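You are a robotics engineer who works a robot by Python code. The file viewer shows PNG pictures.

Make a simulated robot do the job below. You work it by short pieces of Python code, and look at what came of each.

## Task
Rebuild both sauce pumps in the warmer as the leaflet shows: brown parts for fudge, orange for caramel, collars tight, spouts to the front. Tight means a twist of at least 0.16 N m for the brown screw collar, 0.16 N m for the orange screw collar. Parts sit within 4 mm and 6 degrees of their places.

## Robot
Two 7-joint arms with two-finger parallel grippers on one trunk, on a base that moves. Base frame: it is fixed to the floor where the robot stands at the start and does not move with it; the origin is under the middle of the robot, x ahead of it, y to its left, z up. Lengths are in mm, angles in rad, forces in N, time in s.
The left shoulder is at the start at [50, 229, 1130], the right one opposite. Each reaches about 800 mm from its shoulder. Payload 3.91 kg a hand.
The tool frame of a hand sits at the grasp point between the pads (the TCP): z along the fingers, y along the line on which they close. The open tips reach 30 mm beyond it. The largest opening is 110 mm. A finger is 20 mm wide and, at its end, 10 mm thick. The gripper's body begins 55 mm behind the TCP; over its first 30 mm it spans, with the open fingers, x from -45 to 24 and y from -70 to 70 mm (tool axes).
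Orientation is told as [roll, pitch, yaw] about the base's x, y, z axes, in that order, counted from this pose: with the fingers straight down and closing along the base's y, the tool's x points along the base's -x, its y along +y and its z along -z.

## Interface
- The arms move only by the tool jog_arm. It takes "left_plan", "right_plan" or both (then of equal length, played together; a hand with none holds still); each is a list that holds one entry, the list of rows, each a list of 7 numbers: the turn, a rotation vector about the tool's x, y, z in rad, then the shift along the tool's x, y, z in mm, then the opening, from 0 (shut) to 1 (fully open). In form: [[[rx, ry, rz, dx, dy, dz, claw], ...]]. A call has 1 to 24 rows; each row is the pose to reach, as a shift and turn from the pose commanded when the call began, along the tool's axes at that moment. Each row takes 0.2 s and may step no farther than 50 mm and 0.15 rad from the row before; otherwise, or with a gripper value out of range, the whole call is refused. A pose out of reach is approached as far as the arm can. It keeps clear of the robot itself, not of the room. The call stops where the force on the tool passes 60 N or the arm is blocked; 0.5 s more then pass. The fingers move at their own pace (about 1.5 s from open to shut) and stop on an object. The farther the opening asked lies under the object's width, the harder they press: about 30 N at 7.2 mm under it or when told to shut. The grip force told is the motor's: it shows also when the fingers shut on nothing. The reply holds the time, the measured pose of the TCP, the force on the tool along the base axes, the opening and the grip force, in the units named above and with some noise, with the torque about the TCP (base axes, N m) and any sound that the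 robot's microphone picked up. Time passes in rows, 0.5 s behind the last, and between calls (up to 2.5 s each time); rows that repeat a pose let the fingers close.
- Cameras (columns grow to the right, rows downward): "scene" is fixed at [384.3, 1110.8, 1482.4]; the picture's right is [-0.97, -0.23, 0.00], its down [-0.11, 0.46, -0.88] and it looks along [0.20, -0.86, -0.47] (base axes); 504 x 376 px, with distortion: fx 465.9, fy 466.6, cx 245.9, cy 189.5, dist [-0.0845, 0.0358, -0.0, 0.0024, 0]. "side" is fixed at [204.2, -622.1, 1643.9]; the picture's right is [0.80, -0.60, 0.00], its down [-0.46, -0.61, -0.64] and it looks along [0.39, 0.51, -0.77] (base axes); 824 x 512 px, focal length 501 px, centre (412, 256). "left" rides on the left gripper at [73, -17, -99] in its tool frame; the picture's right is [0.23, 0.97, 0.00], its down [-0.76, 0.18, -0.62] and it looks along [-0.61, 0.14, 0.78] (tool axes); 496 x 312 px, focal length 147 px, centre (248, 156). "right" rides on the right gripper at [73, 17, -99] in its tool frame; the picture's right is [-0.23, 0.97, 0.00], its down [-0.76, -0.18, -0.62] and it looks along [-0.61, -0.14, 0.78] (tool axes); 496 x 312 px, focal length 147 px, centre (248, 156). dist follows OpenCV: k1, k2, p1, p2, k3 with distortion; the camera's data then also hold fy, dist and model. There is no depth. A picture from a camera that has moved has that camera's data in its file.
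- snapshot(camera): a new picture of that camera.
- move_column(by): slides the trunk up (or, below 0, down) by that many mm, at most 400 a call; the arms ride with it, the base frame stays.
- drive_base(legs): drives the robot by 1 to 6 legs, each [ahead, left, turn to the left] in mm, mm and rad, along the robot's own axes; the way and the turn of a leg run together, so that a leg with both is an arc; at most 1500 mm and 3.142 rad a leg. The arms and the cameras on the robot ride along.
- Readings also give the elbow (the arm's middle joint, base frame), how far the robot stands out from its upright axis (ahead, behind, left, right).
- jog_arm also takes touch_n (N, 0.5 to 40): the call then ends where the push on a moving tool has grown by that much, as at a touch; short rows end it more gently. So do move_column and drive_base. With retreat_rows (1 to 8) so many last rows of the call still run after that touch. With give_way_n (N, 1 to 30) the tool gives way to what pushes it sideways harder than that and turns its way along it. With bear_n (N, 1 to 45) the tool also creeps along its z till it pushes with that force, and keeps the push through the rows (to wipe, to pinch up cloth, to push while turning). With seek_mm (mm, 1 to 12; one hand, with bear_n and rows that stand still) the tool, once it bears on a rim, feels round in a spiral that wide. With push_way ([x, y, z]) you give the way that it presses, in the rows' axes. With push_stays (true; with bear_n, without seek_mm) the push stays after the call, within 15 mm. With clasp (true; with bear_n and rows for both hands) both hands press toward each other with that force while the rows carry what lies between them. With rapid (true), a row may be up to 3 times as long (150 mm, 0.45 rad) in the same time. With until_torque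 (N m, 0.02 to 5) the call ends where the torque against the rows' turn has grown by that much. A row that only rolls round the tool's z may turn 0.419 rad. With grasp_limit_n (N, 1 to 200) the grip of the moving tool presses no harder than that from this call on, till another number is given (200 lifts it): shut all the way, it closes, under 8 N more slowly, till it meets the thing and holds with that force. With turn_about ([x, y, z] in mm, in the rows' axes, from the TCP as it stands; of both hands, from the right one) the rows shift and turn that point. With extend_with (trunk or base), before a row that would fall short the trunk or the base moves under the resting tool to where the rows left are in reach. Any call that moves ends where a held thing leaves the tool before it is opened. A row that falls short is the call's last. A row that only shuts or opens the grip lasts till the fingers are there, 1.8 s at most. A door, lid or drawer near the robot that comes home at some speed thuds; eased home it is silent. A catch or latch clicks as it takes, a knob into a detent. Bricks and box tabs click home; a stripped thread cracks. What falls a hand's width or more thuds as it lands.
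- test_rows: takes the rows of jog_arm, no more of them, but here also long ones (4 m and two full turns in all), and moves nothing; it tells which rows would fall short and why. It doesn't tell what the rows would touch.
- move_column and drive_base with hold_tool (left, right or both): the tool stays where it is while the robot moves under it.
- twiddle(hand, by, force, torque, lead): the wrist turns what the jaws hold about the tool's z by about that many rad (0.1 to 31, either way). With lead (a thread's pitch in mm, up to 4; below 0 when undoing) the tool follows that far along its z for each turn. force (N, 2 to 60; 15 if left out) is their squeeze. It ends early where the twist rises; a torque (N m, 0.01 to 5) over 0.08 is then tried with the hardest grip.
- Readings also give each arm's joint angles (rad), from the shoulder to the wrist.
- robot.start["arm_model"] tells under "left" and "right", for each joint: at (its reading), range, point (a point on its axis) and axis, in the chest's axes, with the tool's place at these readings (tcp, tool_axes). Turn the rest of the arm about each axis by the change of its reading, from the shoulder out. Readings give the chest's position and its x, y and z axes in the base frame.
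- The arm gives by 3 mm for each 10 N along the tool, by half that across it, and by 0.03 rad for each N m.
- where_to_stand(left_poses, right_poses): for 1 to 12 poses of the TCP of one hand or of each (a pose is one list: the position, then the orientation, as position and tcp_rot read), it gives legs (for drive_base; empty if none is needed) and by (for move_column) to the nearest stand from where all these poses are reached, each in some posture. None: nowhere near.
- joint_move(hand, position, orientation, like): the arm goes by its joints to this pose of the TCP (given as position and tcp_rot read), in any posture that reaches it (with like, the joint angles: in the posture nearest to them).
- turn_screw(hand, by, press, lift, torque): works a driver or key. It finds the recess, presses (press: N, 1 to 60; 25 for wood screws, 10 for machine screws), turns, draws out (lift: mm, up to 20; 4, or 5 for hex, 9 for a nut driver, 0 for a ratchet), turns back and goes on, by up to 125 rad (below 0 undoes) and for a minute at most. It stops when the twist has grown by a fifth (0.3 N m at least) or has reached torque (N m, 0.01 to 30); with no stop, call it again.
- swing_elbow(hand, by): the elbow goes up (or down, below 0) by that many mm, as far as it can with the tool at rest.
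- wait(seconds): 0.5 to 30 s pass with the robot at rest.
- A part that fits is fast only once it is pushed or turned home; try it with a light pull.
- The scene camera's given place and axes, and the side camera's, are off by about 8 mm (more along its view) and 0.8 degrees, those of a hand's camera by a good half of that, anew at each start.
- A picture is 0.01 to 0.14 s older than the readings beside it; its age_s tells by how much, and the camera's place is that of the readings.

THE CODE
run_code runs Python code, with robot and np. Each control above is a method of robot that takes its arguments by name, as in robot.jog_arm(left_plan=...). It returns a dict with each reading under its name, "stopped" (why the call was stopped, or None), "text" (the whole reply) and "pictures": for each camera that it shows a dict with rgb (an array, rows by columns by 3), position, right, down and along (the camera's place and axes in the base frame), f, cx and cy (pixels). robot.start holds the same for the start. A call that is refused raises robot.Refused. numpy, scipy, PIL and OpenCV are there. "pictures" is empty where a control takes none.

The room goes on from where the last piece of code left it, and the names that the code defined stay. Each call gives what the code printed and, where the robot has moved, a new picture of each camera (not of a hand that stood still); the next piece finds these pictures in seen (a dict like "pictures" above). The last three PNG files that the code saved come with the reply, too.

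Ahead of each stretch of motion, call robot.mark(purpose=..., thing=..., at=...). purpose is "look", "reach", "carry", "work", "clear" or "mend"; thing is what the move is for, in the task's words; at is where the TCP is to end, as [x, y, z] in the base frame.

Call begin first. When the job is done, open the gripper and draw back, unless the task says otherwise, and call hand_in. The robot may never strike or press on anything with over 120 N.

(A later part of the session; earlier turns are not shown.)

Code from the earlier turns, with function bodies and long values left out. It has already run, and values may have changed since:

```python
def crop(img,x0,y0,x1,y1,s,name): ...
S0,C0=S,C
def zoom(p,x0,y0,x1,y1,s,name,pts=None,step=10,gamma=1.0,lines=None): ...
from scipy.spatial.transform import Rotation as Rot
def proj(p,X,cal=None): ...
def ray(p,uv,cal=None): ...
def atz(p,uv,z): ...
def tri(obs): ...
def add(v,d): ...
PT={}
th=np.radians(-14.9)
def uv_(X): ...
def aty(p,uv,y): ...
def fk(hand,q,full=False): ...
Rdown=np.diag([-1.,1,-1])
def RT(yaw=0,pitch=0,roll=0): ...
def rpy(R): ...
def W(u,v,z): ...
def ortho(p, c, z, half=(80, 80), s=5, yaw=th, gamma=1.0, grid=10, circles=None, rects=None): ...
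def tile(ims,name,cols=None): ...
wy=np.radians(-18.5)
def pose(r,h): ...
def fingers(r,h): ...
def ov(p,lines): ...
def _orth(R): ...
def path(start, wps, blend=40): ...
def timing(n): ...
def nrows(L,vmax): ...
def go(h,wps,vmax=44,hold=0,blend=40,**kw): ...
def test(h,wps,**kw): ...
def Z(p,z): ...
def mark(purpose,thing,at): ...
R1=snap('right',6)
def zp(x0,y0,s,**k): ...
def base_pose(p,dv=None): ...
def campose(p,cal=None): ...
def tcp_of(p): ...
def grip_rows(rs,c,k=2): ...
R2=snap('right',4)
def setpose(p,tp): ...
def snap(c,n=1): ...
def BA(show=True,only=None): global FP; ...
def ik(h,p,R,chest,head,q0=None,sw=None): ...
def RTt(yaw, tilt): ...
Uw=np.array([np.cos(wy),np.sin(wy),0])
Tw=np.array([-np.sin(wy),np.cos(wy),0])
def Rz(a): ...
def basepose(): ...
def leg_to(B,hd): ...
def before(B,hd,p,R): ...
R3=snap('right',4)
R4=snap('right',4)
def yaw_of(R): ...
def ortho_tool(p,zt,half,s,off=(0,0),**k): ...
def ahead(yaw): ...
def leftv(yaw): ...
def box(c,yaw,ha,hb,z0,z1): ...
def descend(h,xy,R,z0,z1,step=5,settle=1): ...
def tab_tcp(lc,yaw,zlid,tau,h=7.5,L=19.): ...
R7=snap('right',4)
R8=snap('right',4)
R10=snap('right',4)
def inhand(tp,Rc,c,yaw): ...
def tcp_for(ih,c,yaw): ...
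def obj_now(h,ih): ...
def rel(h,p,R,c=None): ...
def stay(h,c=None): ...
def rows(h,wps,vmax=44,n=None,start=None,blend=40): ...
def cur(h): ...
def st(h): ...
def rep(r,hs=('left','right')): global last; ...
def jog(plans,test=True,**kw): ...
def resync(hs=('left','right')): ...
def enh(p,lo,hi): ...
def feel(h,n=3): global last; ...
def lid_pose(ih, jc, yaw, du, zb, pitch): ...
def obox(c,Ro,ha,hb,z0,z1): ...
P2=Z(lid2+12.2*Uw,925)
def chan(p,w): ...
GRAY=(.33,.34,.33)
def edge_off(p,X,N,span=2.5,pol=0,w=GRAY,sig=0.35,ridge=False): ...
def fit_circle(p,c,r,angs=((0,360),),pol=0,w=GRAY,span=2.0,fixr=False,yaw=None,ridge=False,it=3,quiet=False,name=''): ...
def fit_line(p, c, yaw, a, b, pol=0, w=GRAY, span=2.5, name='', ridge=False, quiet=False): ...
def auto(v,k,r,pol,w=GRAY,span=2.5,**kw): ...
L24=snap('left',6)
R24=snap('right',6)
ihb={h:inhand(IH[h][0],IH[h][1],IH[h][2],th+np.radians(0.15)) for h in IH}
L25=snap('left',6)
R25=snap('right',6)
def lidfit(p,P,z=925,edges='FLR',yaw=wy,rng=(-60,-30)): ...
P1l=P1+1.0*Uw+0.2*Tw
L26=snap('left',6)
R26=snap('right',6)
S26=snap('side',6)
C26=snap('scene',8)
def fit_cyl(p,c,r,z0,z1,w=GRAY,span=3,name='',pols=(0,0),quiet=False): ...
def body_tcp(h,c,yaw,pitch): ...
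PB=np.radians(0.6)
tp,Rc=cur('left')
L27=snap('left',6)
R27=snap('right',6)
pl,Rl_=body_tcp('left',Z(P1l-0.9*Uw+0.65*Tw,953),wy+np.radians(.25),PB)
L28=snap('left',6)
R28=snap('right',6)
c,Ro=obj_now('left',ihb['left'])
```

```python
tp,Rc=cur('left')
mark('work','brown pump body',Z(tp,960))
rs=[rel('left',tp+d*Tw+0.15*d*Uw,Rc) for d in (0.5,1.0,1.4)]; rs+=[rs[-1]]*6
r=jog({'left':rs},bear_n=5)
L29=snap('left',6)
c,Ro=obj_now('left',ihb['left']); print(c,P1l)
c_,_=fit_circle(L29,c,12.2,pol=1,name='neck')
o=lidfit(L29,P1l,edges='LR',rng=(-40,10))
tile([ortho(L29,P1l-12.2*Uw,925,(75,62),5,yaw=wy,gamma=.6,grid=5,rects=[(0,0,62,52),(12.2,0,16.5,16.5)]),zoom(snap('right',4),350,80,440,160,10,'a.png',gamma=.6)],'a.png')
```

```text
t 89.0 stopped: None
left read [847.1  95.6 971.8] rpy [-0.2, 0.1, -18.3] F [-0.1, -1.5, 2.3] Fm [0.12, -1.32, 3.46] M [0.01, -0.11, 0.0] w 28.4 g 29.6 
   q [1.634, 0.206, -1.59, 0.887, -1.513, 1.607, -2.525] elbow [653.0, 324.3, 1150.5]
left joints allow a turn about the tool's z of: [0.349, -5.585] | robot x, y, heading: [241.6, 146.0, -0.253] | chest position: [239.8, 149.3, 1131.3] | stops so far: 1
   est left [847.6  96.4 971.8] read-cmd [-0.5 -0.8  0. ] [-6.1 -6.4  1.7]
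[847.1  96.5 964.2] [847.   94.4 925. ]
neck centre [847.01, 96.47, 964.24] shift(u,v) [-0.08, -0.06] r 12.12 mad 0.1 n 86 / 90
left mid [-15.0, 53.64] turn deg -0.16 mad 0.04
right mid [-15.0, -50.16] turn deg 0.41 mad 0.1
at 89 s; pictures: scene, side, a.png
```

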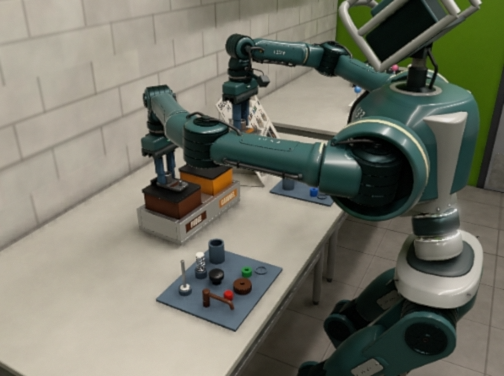

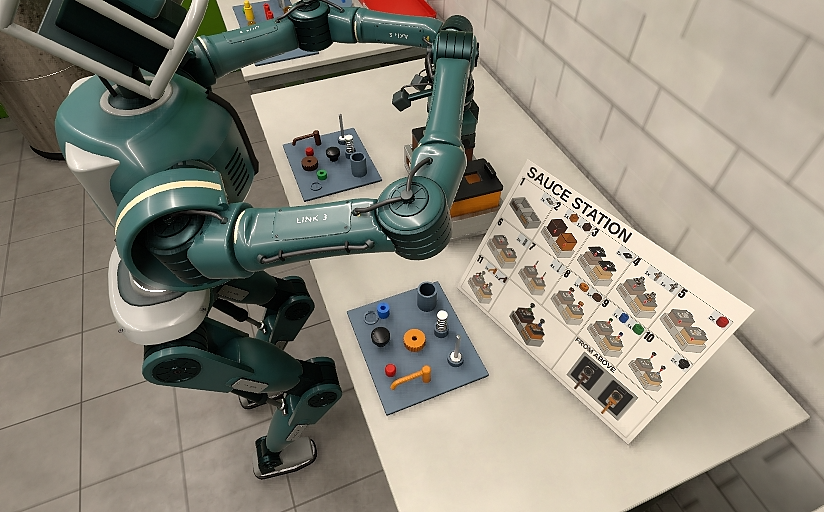

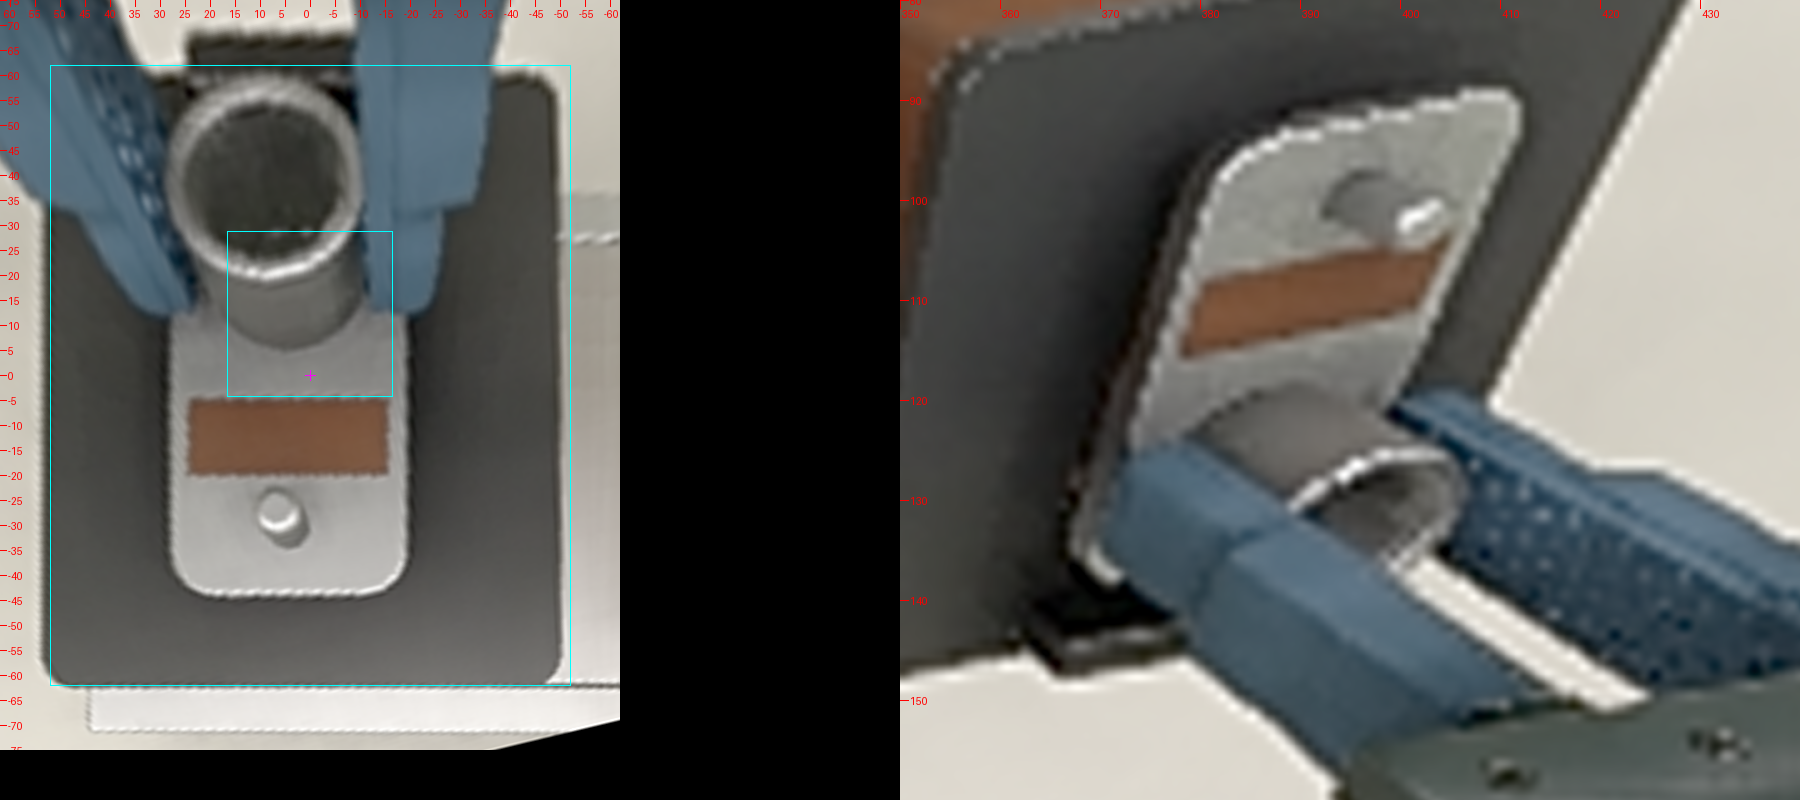

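```python
tp,Rc=cur('left')
rs=[rel('left',tp-d*Uw-0.25*d*Tw,Rc) for d in (0.5,1.0,1.0,1.5,1.5,1.9)]; rs+=[rs[-1]]*6
r=jog({'left':rs},bear_n=5)
L30=snap('left',6)
c,Ro=obj_now('left',ihb['left']); print(c,P1l)
c_,_=fit_circle(L30,c,12.2,pol=1,name='neck')
o=lidfit(L30,P1l,edges='LR',rng=(-40,10))
tile([ortho(L30,P1l-12.2*Uw,925,(75,62),5,yaw=wy,gamma=.6,grid=5,rects=[(0,0,62,52),(12.2,0,16.5,16.5)]),zoom(snap('right',4),350,80,440,160,10,'a.png',gamma=.6)],'a.png')
```

```text
t 91.7 stopped: None
left read [845.2  95.4 971.5] rpy [0.2, 0.4, -18.3] F [2.0, 1.5, 4.3] Fm [1.37, -0.32, 3.42] M [0.04, -0.21, -0.05] w 28.4 g 29.9 
   q [1.635, 0.208, -1.592, 0.895, -1.515, 1.613, -2.52] elbow [653.0, 324.3, 1150.5]
left joints allow a turn about the tool's z of: [0.349, -5.585] | robot x, y, heading: [241.7, 146.0, -0.253] | chest position: [239.7, 149.5, 1131.3] | stops so far: 1
   est left [845.7  96.6 971.5] read-cmd [-0.5 -1.2  0. ] [ 2.1 -3.9  1.7]
[845.1  96.7 963.9] [847.   94.4 925. ]
neck centre [845.06, 96.64, 963.94] shift(u,v) [-0.07, -0.04] r 12.11 mad 0.11 n 86 / 90
left mid [-15.0, 52.55] turn deg -0.06 mad 0.06
right mid [-15.0, -50.99] turn deg 0.17 mad 0.09
at 92 s; pictures: scene, side, a.png
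```

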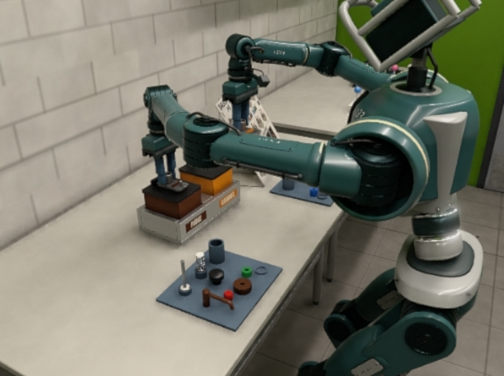

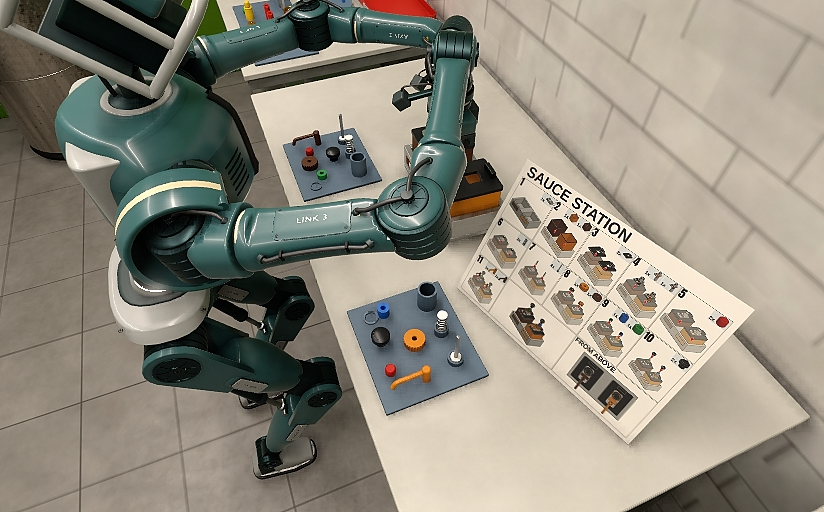

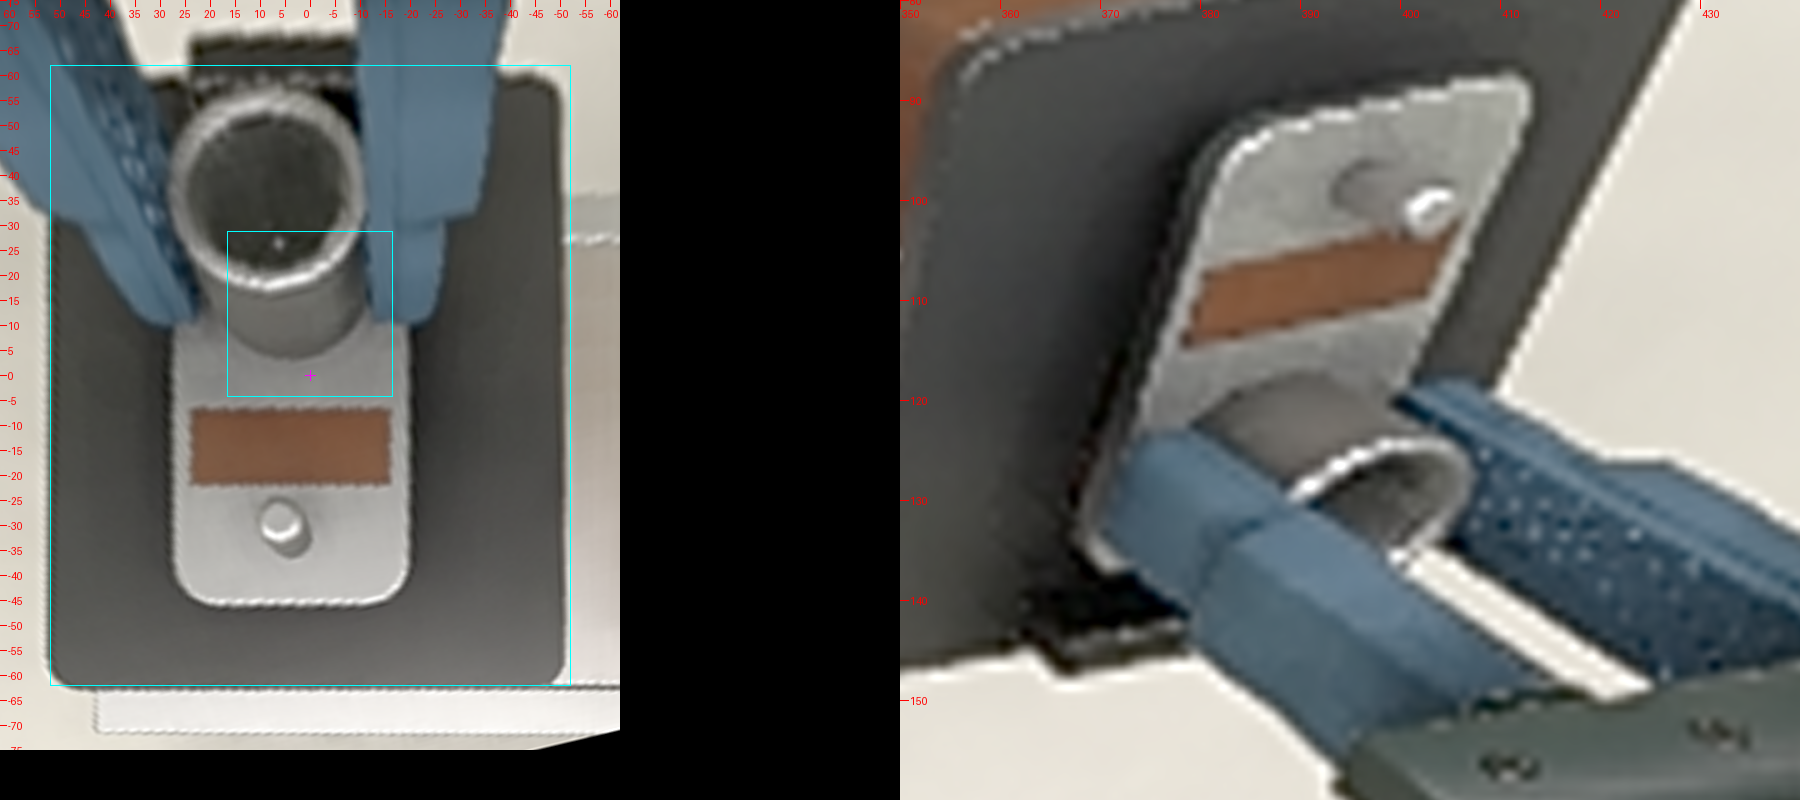

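```python
b2o=PT['body2']
def bodylines(c,yaw,hw=16): 
    z=c[2]; return box(c,yaw,hw,hw,z-39,z-27.5)+box(c-18.5*ahead(yaw),yaw,38.5,20.3,z-27.5,z-22.4)
ims=[zoom(R7,425,85,496,150,13,'a.png',gamma=.7,step=5),zoom(R7,425,85,496,150,13,'a.png',gamma=.7,step=5,lines=ov(R7,bodylines(b2o,th)))]
tile(ims,'a.png')
cb=Z(P1l+1.7*Uw-2*Tw,1037.7)
ims=[zoom(R26,380,115,440,170,15,'b.png',gamma=.7,step=5),zoom(R26,380,115,440,170,15,'b.png',gamma=.7,step=5,lines=ov(R26,bodylines(cb,wy)))]
tile(ims,'b.png')
C30=snap('scene',10)
ims=[zoom(C26,148,145,192,180,20,'c.png',gamma=.6,step=5),zoom(C30,148,165,192,200,20,'c.png',gamma=.6,step=5),zoom(R3,425,55,496,125,10,'c.png',gamma=.6,step=5),zoom(R4,0,0,100,50,9,'c.png',gamma=.6,step=5)]
tile(ims,'c.png',2)
```

```text
at 92 s; pictures: a.png, b.png, c.png
```

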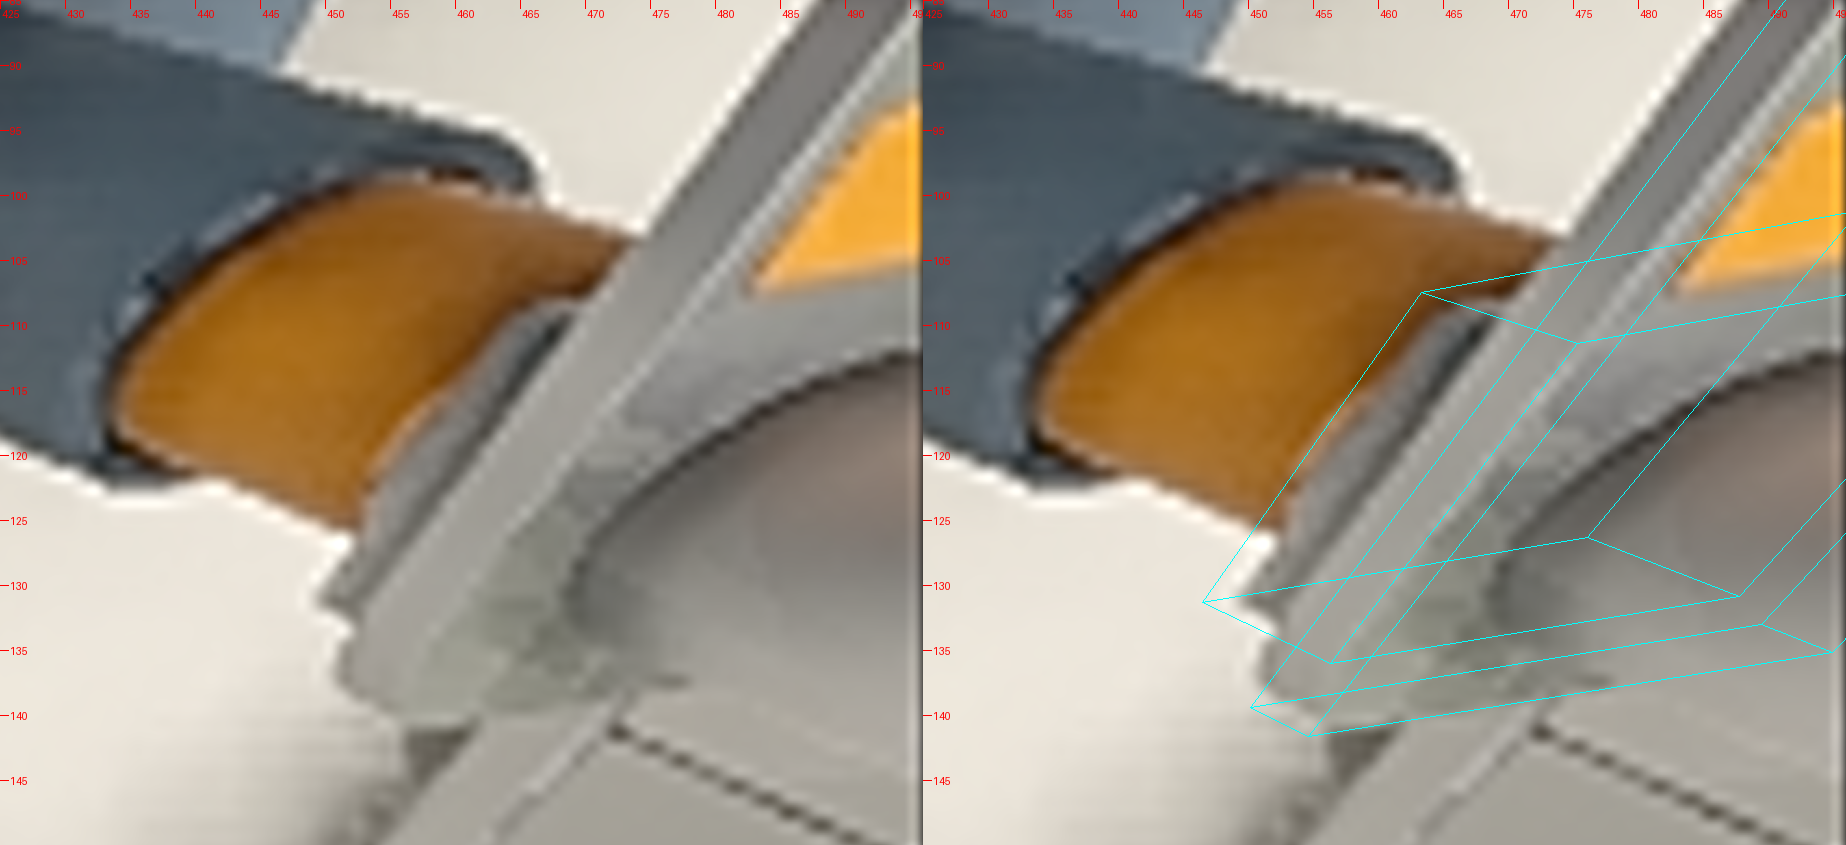

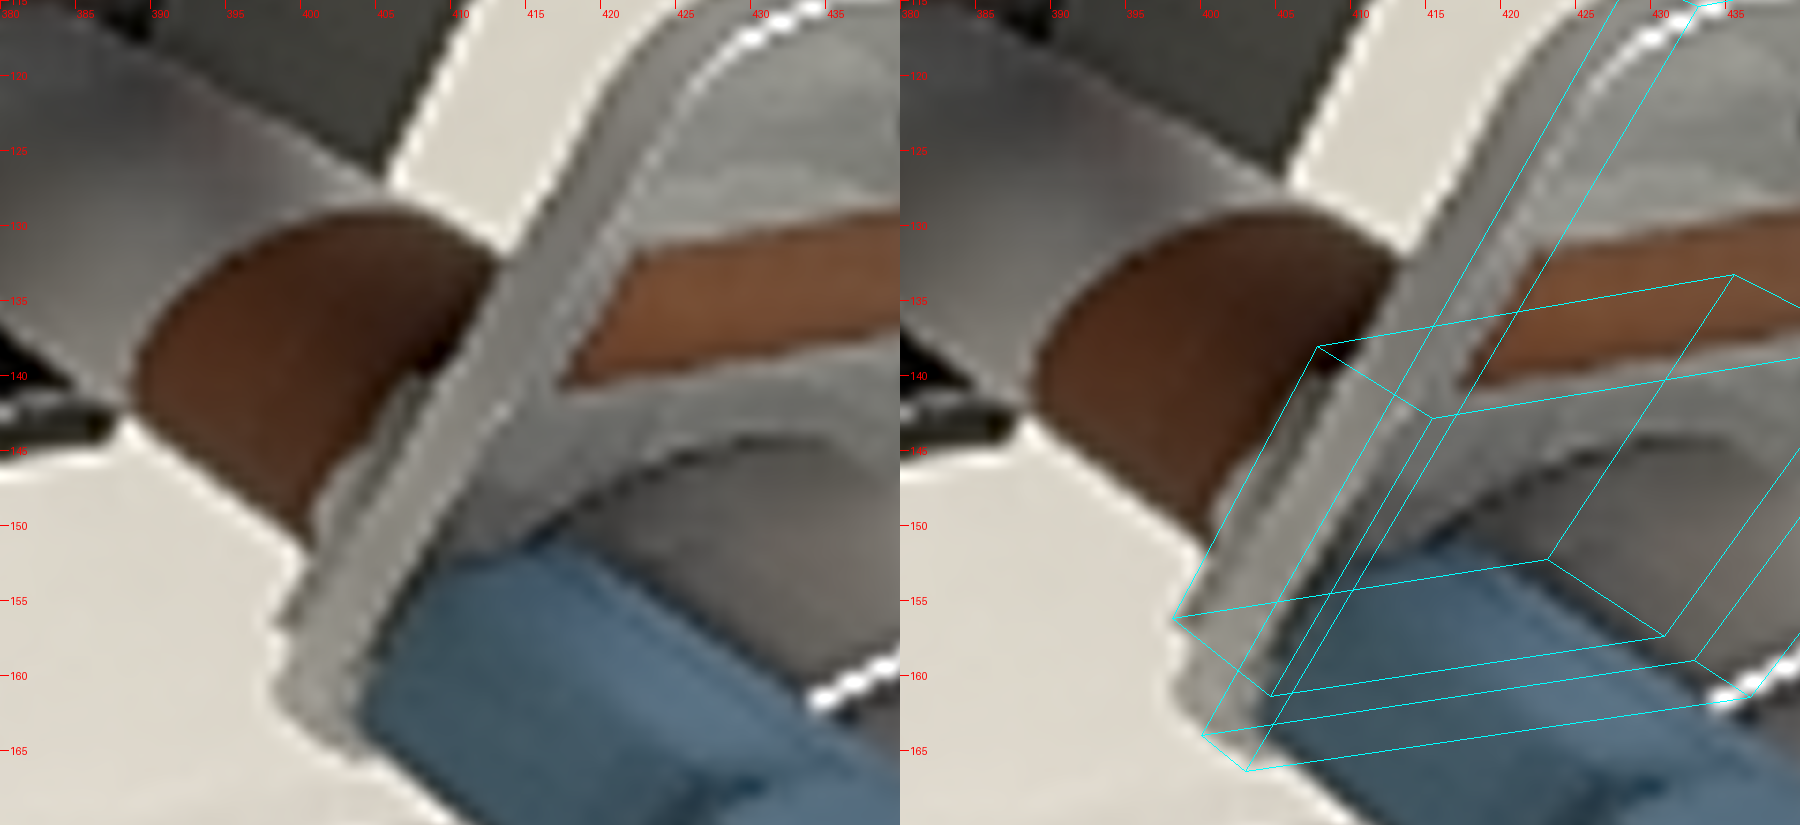

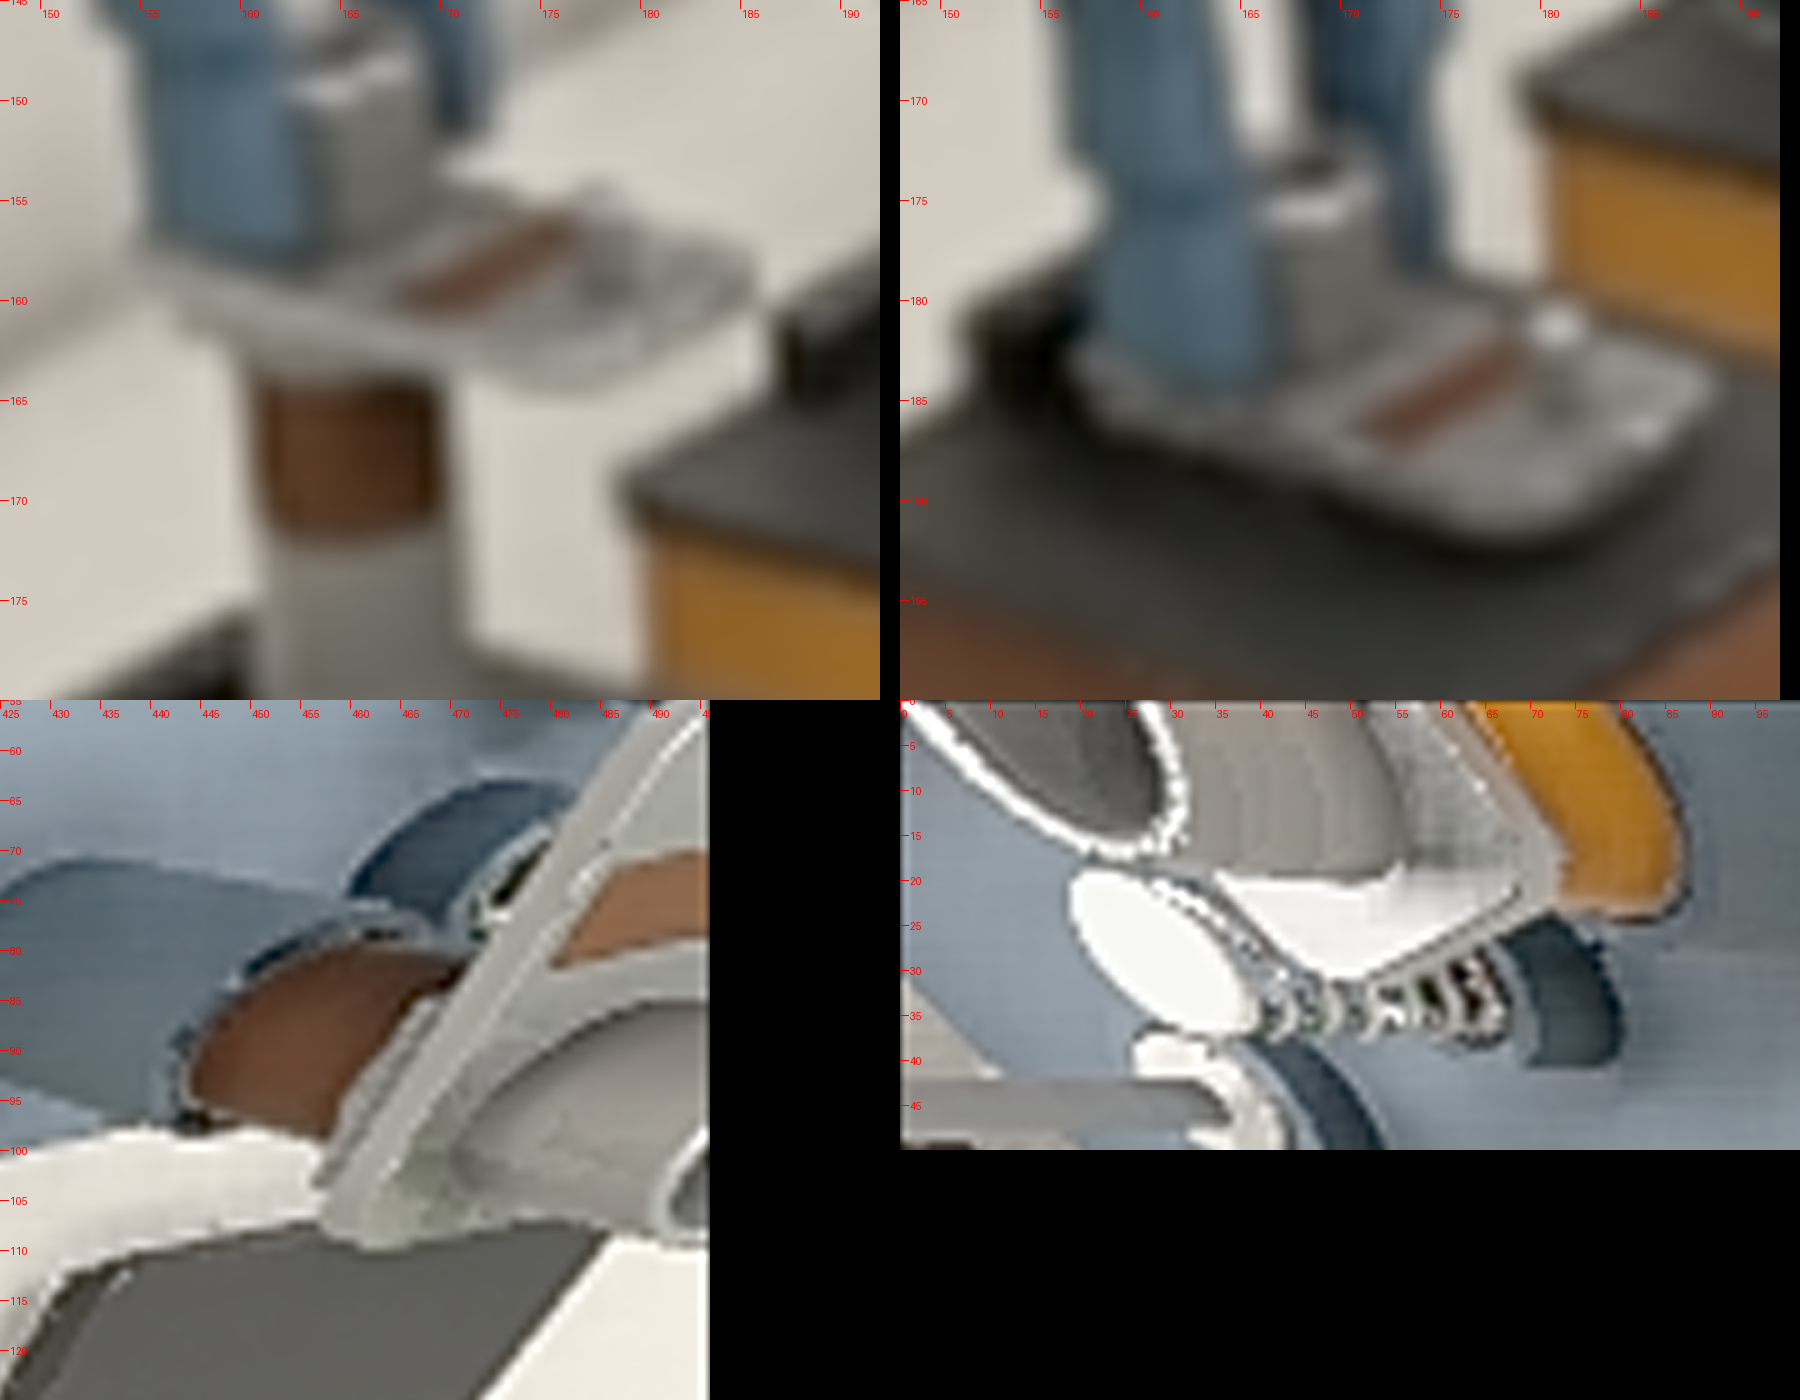

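```python
r=jog({'left':[stay('left')]*3},bear_n=8,seek_mm=3)
L31=snap('left',6)
c,Ro=obj_now('left',ihb['left']); print(c,P1l)
c_,_=fit_circle(L31,c,12.2,pol=1,name='neck')
o=lidfit(L31,P1l,edges='LR',rng=(-40,10))
tile([ortho(L31,P1l-12.2*Uw,925,(75,62),5,yaw=wy,gamma=.6,grid=5,rects=[(0,0,62,52),(12.2,0,16.5,16.5)]),zoom(snap('right',4),350,80,440,160,10,'a.png',gamma=.6)],'a.png')
```

```text
t 96.3 stopped: stopped in row 3 (left hand): it sank and bears again, or is held from two sides; the commanded pose is now the measured one
left read [845.5  93.2 963.4] rpy [-0.5, 1.5, -18.1] F [-0.5, -1.2, -0.7] Fm [-0.06, 0.25, 5.2] M [0.01, -0.04, 0.0] w 28.4 g 30.2 
   q [1.62, 0.195, -1.588, 0.869, -1.508, 1.611, -2.531] elbow [655.2, 320.2, 1146.3]
left joints allow a turn about the tool's z of: [0.349, -5.585] | the left tool went since the first touch: [-0.8, -2.6, -8.0] | robot x, y, heading: [241.6, 146.0, -0.253] | chest position: [239.9, 149.4, 1131.2] | stops so far: 1
   est left [845.5  93.2 963.4] read-cmd [-0.2 -3.4  0. ] [-3.  18.9  4.9]
[844.8  93.3 955.9] [847.   94.4 925. ]
neck centre [844.71, 93.23, 955.85] shift(u,v) [-0.11, -0.09] r 12.08 mad 0.12 n 85 / 90
left mid [-15.0, 50.04] turn deg -0.01 mad 0.06
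right mid [-15.0, -53.59] turn deg 0.14 mad 0.08
at 96 s; pictures: scene, left, side, a.png
```

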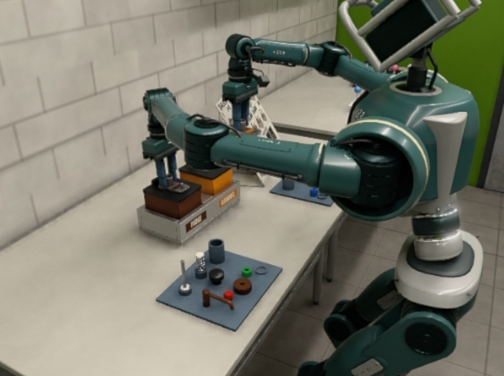

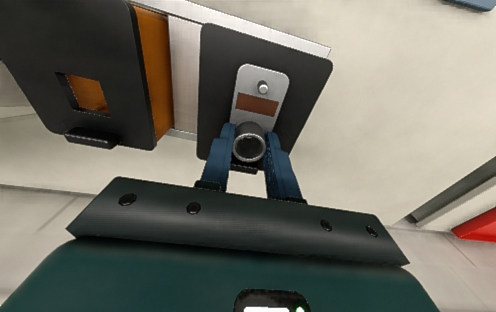

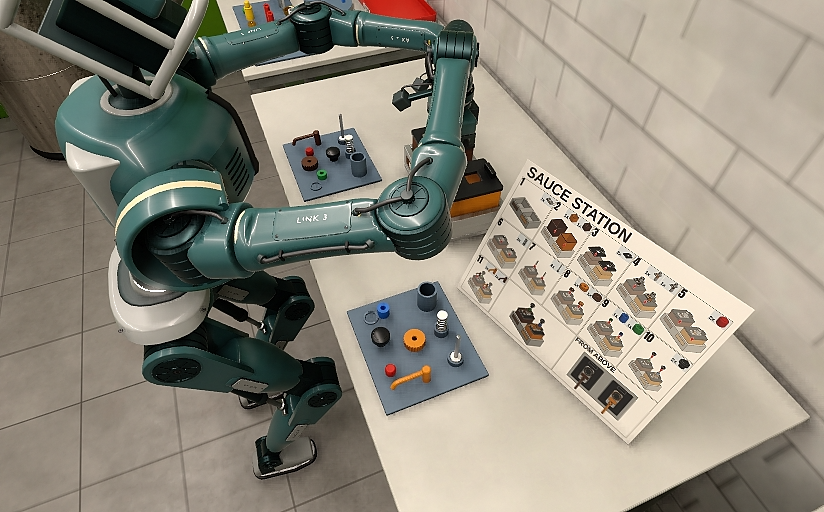

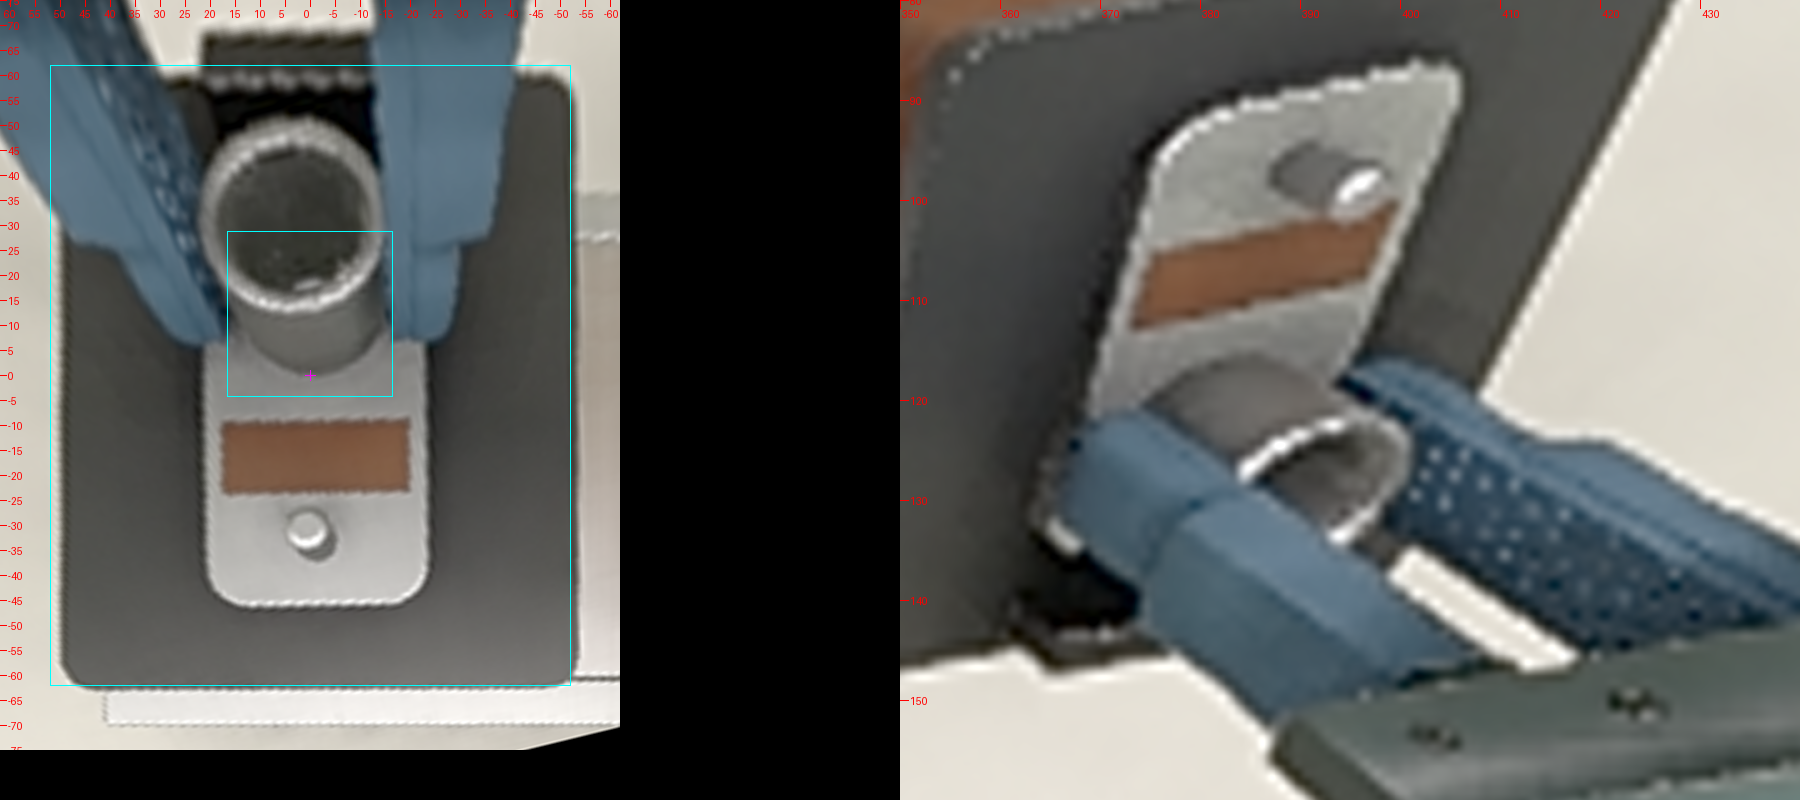

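```python
R31=snap('right',6)
bb=PT['body2']
tile([ortho(p,bb,z,(30,30),8,yaw=th,gamma=.6,grid=5,circles=[(0,0,15.5),(0,0,19)]) for z in (860,864) for p in (R31,R7,R1,S26)],'a.png',4)
for nm,p in (('R7',R7),('R8',R8),('R1',R1),('R2',R2),('S0',S0),('R10',R10)):
    try:
        fit_cyl(p,bb,18.5,815,852,name=nm+' cup',span=3); fit_cyl(p,bb,14.5,866,880,name=nm+' band',w=(1,0,-1),span=3); fit_cyl(p,bb,14.5,905,920,name=nm+' neck',span=3)
    except Exception as e: print(nm,e)
```

```text
R7 cup n(u,v) [-0.91, 0.42] off -0.67 r 19.07 lean deg 0.13 [0.19, 0.07] mad 0.1 0.07
R7 band n(u,v) [-0.91, 0.42] off -0.61 r 14.16 lean deg -0.94 [-2.26, 0.38] mad 0.17 0.1
R7 neck n(u,v) [-0.91, 0.42] off 0.97 r 15.53 lean deg 1.12 [3.25, -1.01] mad 0.63 0.65
R8 cup n(u,v) [-0.91, 0.42] off -0.6 r 19.08 lean deg 0.51 [0.85, 0.17] mad 0.19 0.1
R8 band n(u,v) [-0.91, 0.42] off 0.42 r 14.75 lean deg 16.72 [27.44, 6.01] mad 0.03 0.36
R8 neck n(u,v) [-0.91, 0.42] off 0.87 r 11.32 lean deg 45.58 [41.85, 49.32] mad 0.04 1.13
R1 cup n(u,v) [0.76, 0.65] off 0.68 r 18.89 lean deg -0.93 [-2.28, 0.42] mad 0.31 0.07
R1 band n(u,v) [0.76, 0.65] off -0.43 r 13.35 lean deg 5.11 [-0.69, 10.91] mad 0.06 1.77
R1 neck n(u,v) [0.76, 0.65] off -0.45 r 13.14 lean deg 0.25 [-0.11, 0.61] mad 0.1 0.08
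R2 cup n(u,v) [0.76, 0.65] off -0.63 r 17.73 lean deg -0.7 [-1.34, -0.06] mad 0.2 0.05
R2 band n(u,v) [0.76, 0.65] off 0.83 r 15.99 lean deg 5.47 [-2.78, 13.72] mad 0.1 1.64
R2 neck n(u,v) [0.76, 0.65] off 0.54 r 14.28 lean deg -6.45 [-13.29, 0.39] mad 0.79 0.06
S0 cup n(u,v) [-0.93, 0.36] off -0.26 r 18.47 lean deg 3.17 [-2.55, 8.9] mad 0.11 0.87
S0 band n(u,v) [-0.93, 0.36] off 0.03 r 16.11 lean deg 4.44 [14.52, -5.65] mad 0.15 0.08
S0 neck n(u,v) [-0.93, 0.36] off 0.08 r 12.95 lean deg 2.02 [-8.22, 12.26] mad 0.29 0.59
R10 cup n(u,v) [0.96, 0.29] off 0.8 r 19.41 lean deg -1.52 [-1.42, -1.63] mad 0.12 0.26
R10 band n(u,v) [0.96, 0.29] off -1.54 r 15.34 lean deg 13.01 [21.58, 4.43] mad 0.81 0.11
R10 neck n(u,v) [0.96, 0.29] off -0.32 r 12.49 lean deg 4.03 [-0.96, 9.03] mad 0.53 0.29
at 96 s; pictures: a.png
```

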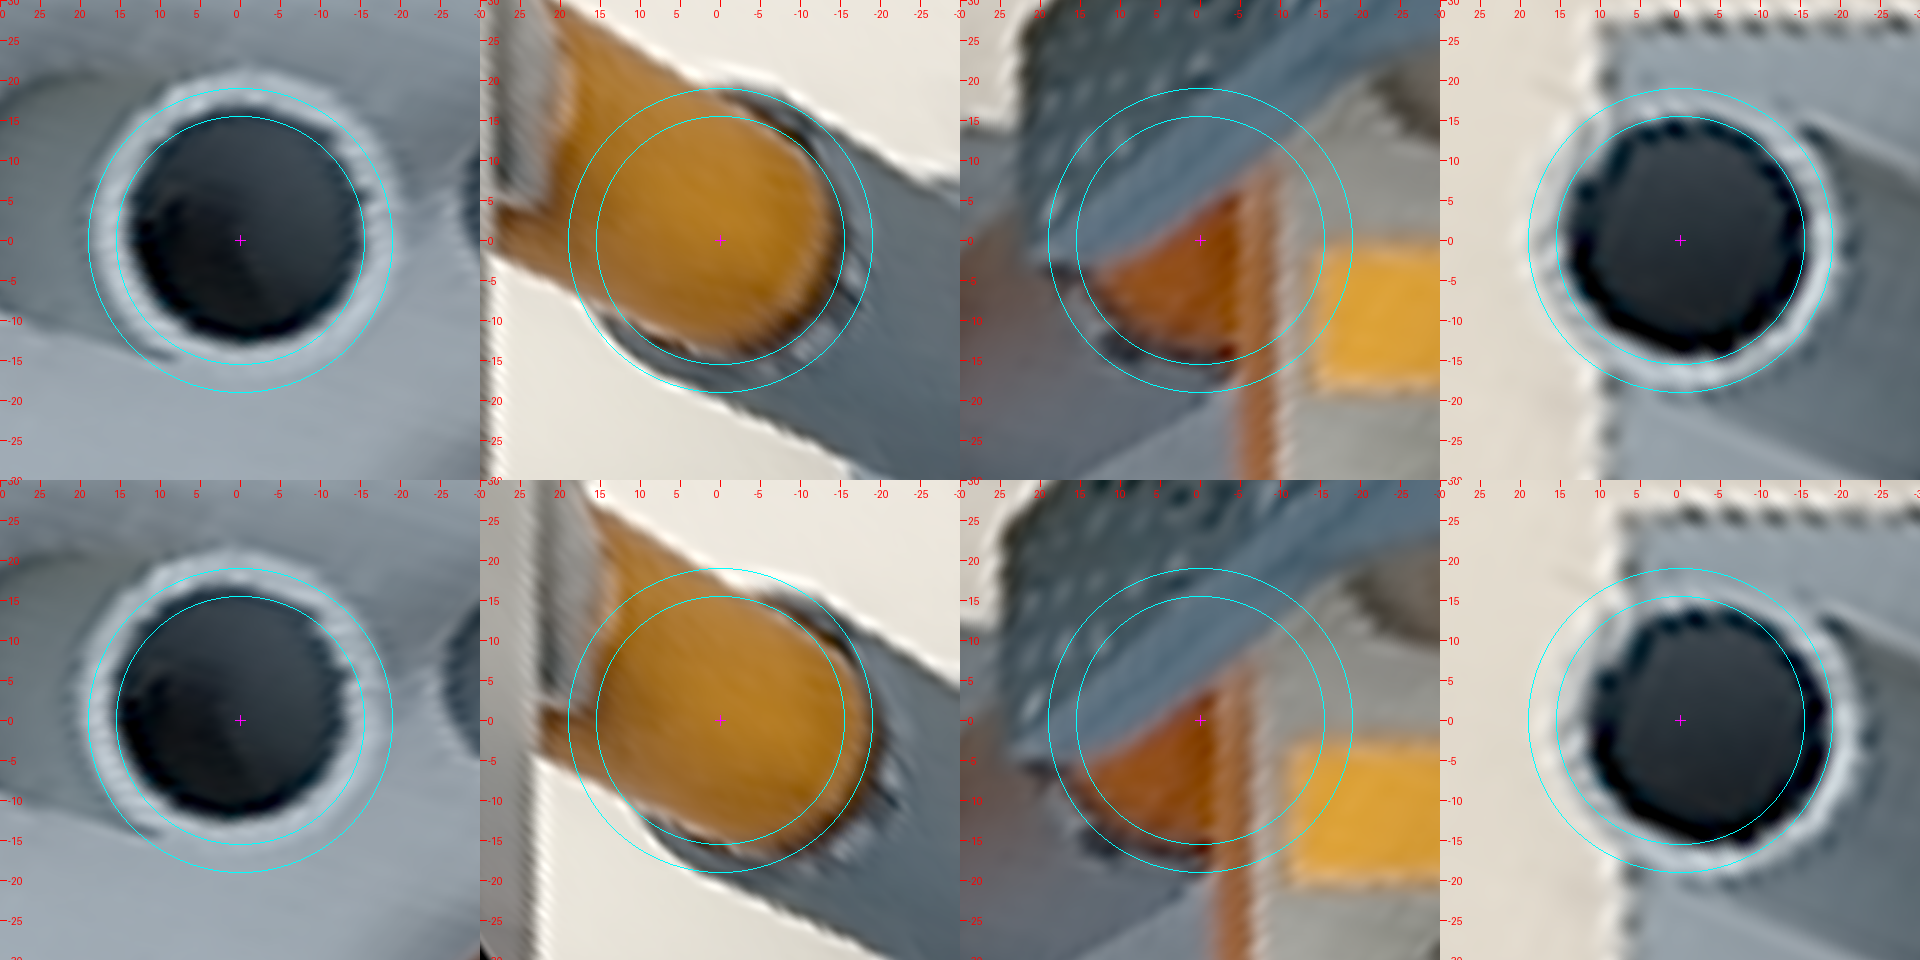

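```python
N1=Z(P1l-0.5*Uw-1.8*Tw,955.5)   # fudge neck top, left hand's frame
mark('clear','brown pump body',Z(PT['red1'],890))
r=jog({'left':[stay('left',0.38)]})
L32=snap('left',6); c_,_=fit_circle(L32,N1,12.2,pol=1,name='neck free')
YL=th+np.radians(60); YR=th-np.radians(60)
tp,Rc=cur('left')
ll=rows('left',[(Z(tp,1012),RT(wy),.38,30),(W(640,440,1000),RT(th+.5),.3,90),(Z(PT['red1'],935),RT(YL),.27,40),(Z(PT['red1'],885),RT(YL),.27)],vmax=42)
P2r=P2+1.7*Uw-2.0*Tw
ihb['right']=(ihb['right'][0]+np.array([-1.0,0,0]),ihb['right'][1])
PB2=np.radians(0.5)
pr,Rr_=body_tcp('right',Z(P2r,925+113+12),wy,PB2)
rr=rows('right',[(Z(pr,1070),Rr_,.15,10),(pr,Rr_,.15)],n=len(ll)-4); rr=[stay('right')]*4+rr
mark('carry','orange pump body',Z(pr,963))
r=jog({'left':ll+[ll[-1]],'right':rr+[rr[-1]]})
L33=snap('left',6); R33=snap('right',6); C33=snap('scene',8); S33=snap('side',6)
o=lidfit(R33,P2r,edges='FLR',rng=(-68,-50))
tile([ortho(R33,P2r-12.2*Uw,925,(75,62),5,yaw=wy,gamma=.6,grid=5,rects=[(0,0,62,52),(12.2,0,16.5,16.5)]),zoom(C33,150,115,240,200,10,'a.png',gamma=.6)],'a.png')
```

```text
t 96.9 stopped: None
left read [845.6  93.3 963.3] rpy [-0.5, 1.5, -18.1] F [-0.1, -0.2, -0.2] Fm [0.04, -0.06, 0.13] M [0.03, 0.0, -0.02] w 41.4 g 0.1 
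   q [1.62, 0.195, -1.588, 0.869, -1.508, 1.611, -2.531] elbow [655.2, 320.2, 1146.3]
left joints allow a turn about the tool's z of: [0.349, -5.585] | robot x, y, heading: [241.6, 146.0, -0.253] | chest position: [239.9, 149.4, 1131.3] | stops so far: 1
   est left [845.5  93.2 963.4] read-cmd [ 0.1  0.1 -0.1] [-0. -0. -0.]
neck free centre [844.87, 93.22, 955.5] shift(u,v) [-1.11, 0.04] r 12.07 mad 0.18 n 88 / 90
t 100.1 stopped: None
left read [611.  363.4 884.5] rpy [0.2, -0.1, 45.1] F [-0.7, 0.6, -0.3] Fm None M [0.01, -0.01, 0.01] w 31.1 g 0.0 
   q [1.443, 1.396, -1.684, 2.349, -1.756, 1.422, -1.133] elbow [491.3, 632.2, 1127.2]
right read [ 797.2  -49.5 1059.2] rpy [0.2, 0.1, -18.4] F [-1.1, -0.3, -2.5] Fm None M [-0.03, -0.03, -0.03] w 28.3 g 29.7 
   q [1.759, 0.082, -1.524, 0.794, -1.477, 1.745, -2.349] elbow [522.9, -163.9, 1193.8]
left joints allow a turn about the tool's z of: [1.745, -4.014] | right joints allow a turn about the tool's z of: [5.411, -0.524] | robot x, y, heading: [241.6, 146.0, -0.253] | chest position: [240.8, 149.8, 1136.3] | stops so far: 1
   est left [610.4 362.1 884.9] read-cmd [ 0.7  1.5 -0.5] [4.2 1.4 0.9]
   est right [ 799.   -50.6 1058. ] read-cmd [-2.1  1.3  1.4] [ 0.3 -8.2  4.5]
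front mid [-75.49, 0.0] turn deg -0.42 mad 0.08
left mid [-59.0, 51.83] turn deg 0.4 mad 0.17
right mid [-59.0, -51.65] turn deg 0.34 mad 0.16
at 100 s; pictures: scene, right, left, side, a.png
```

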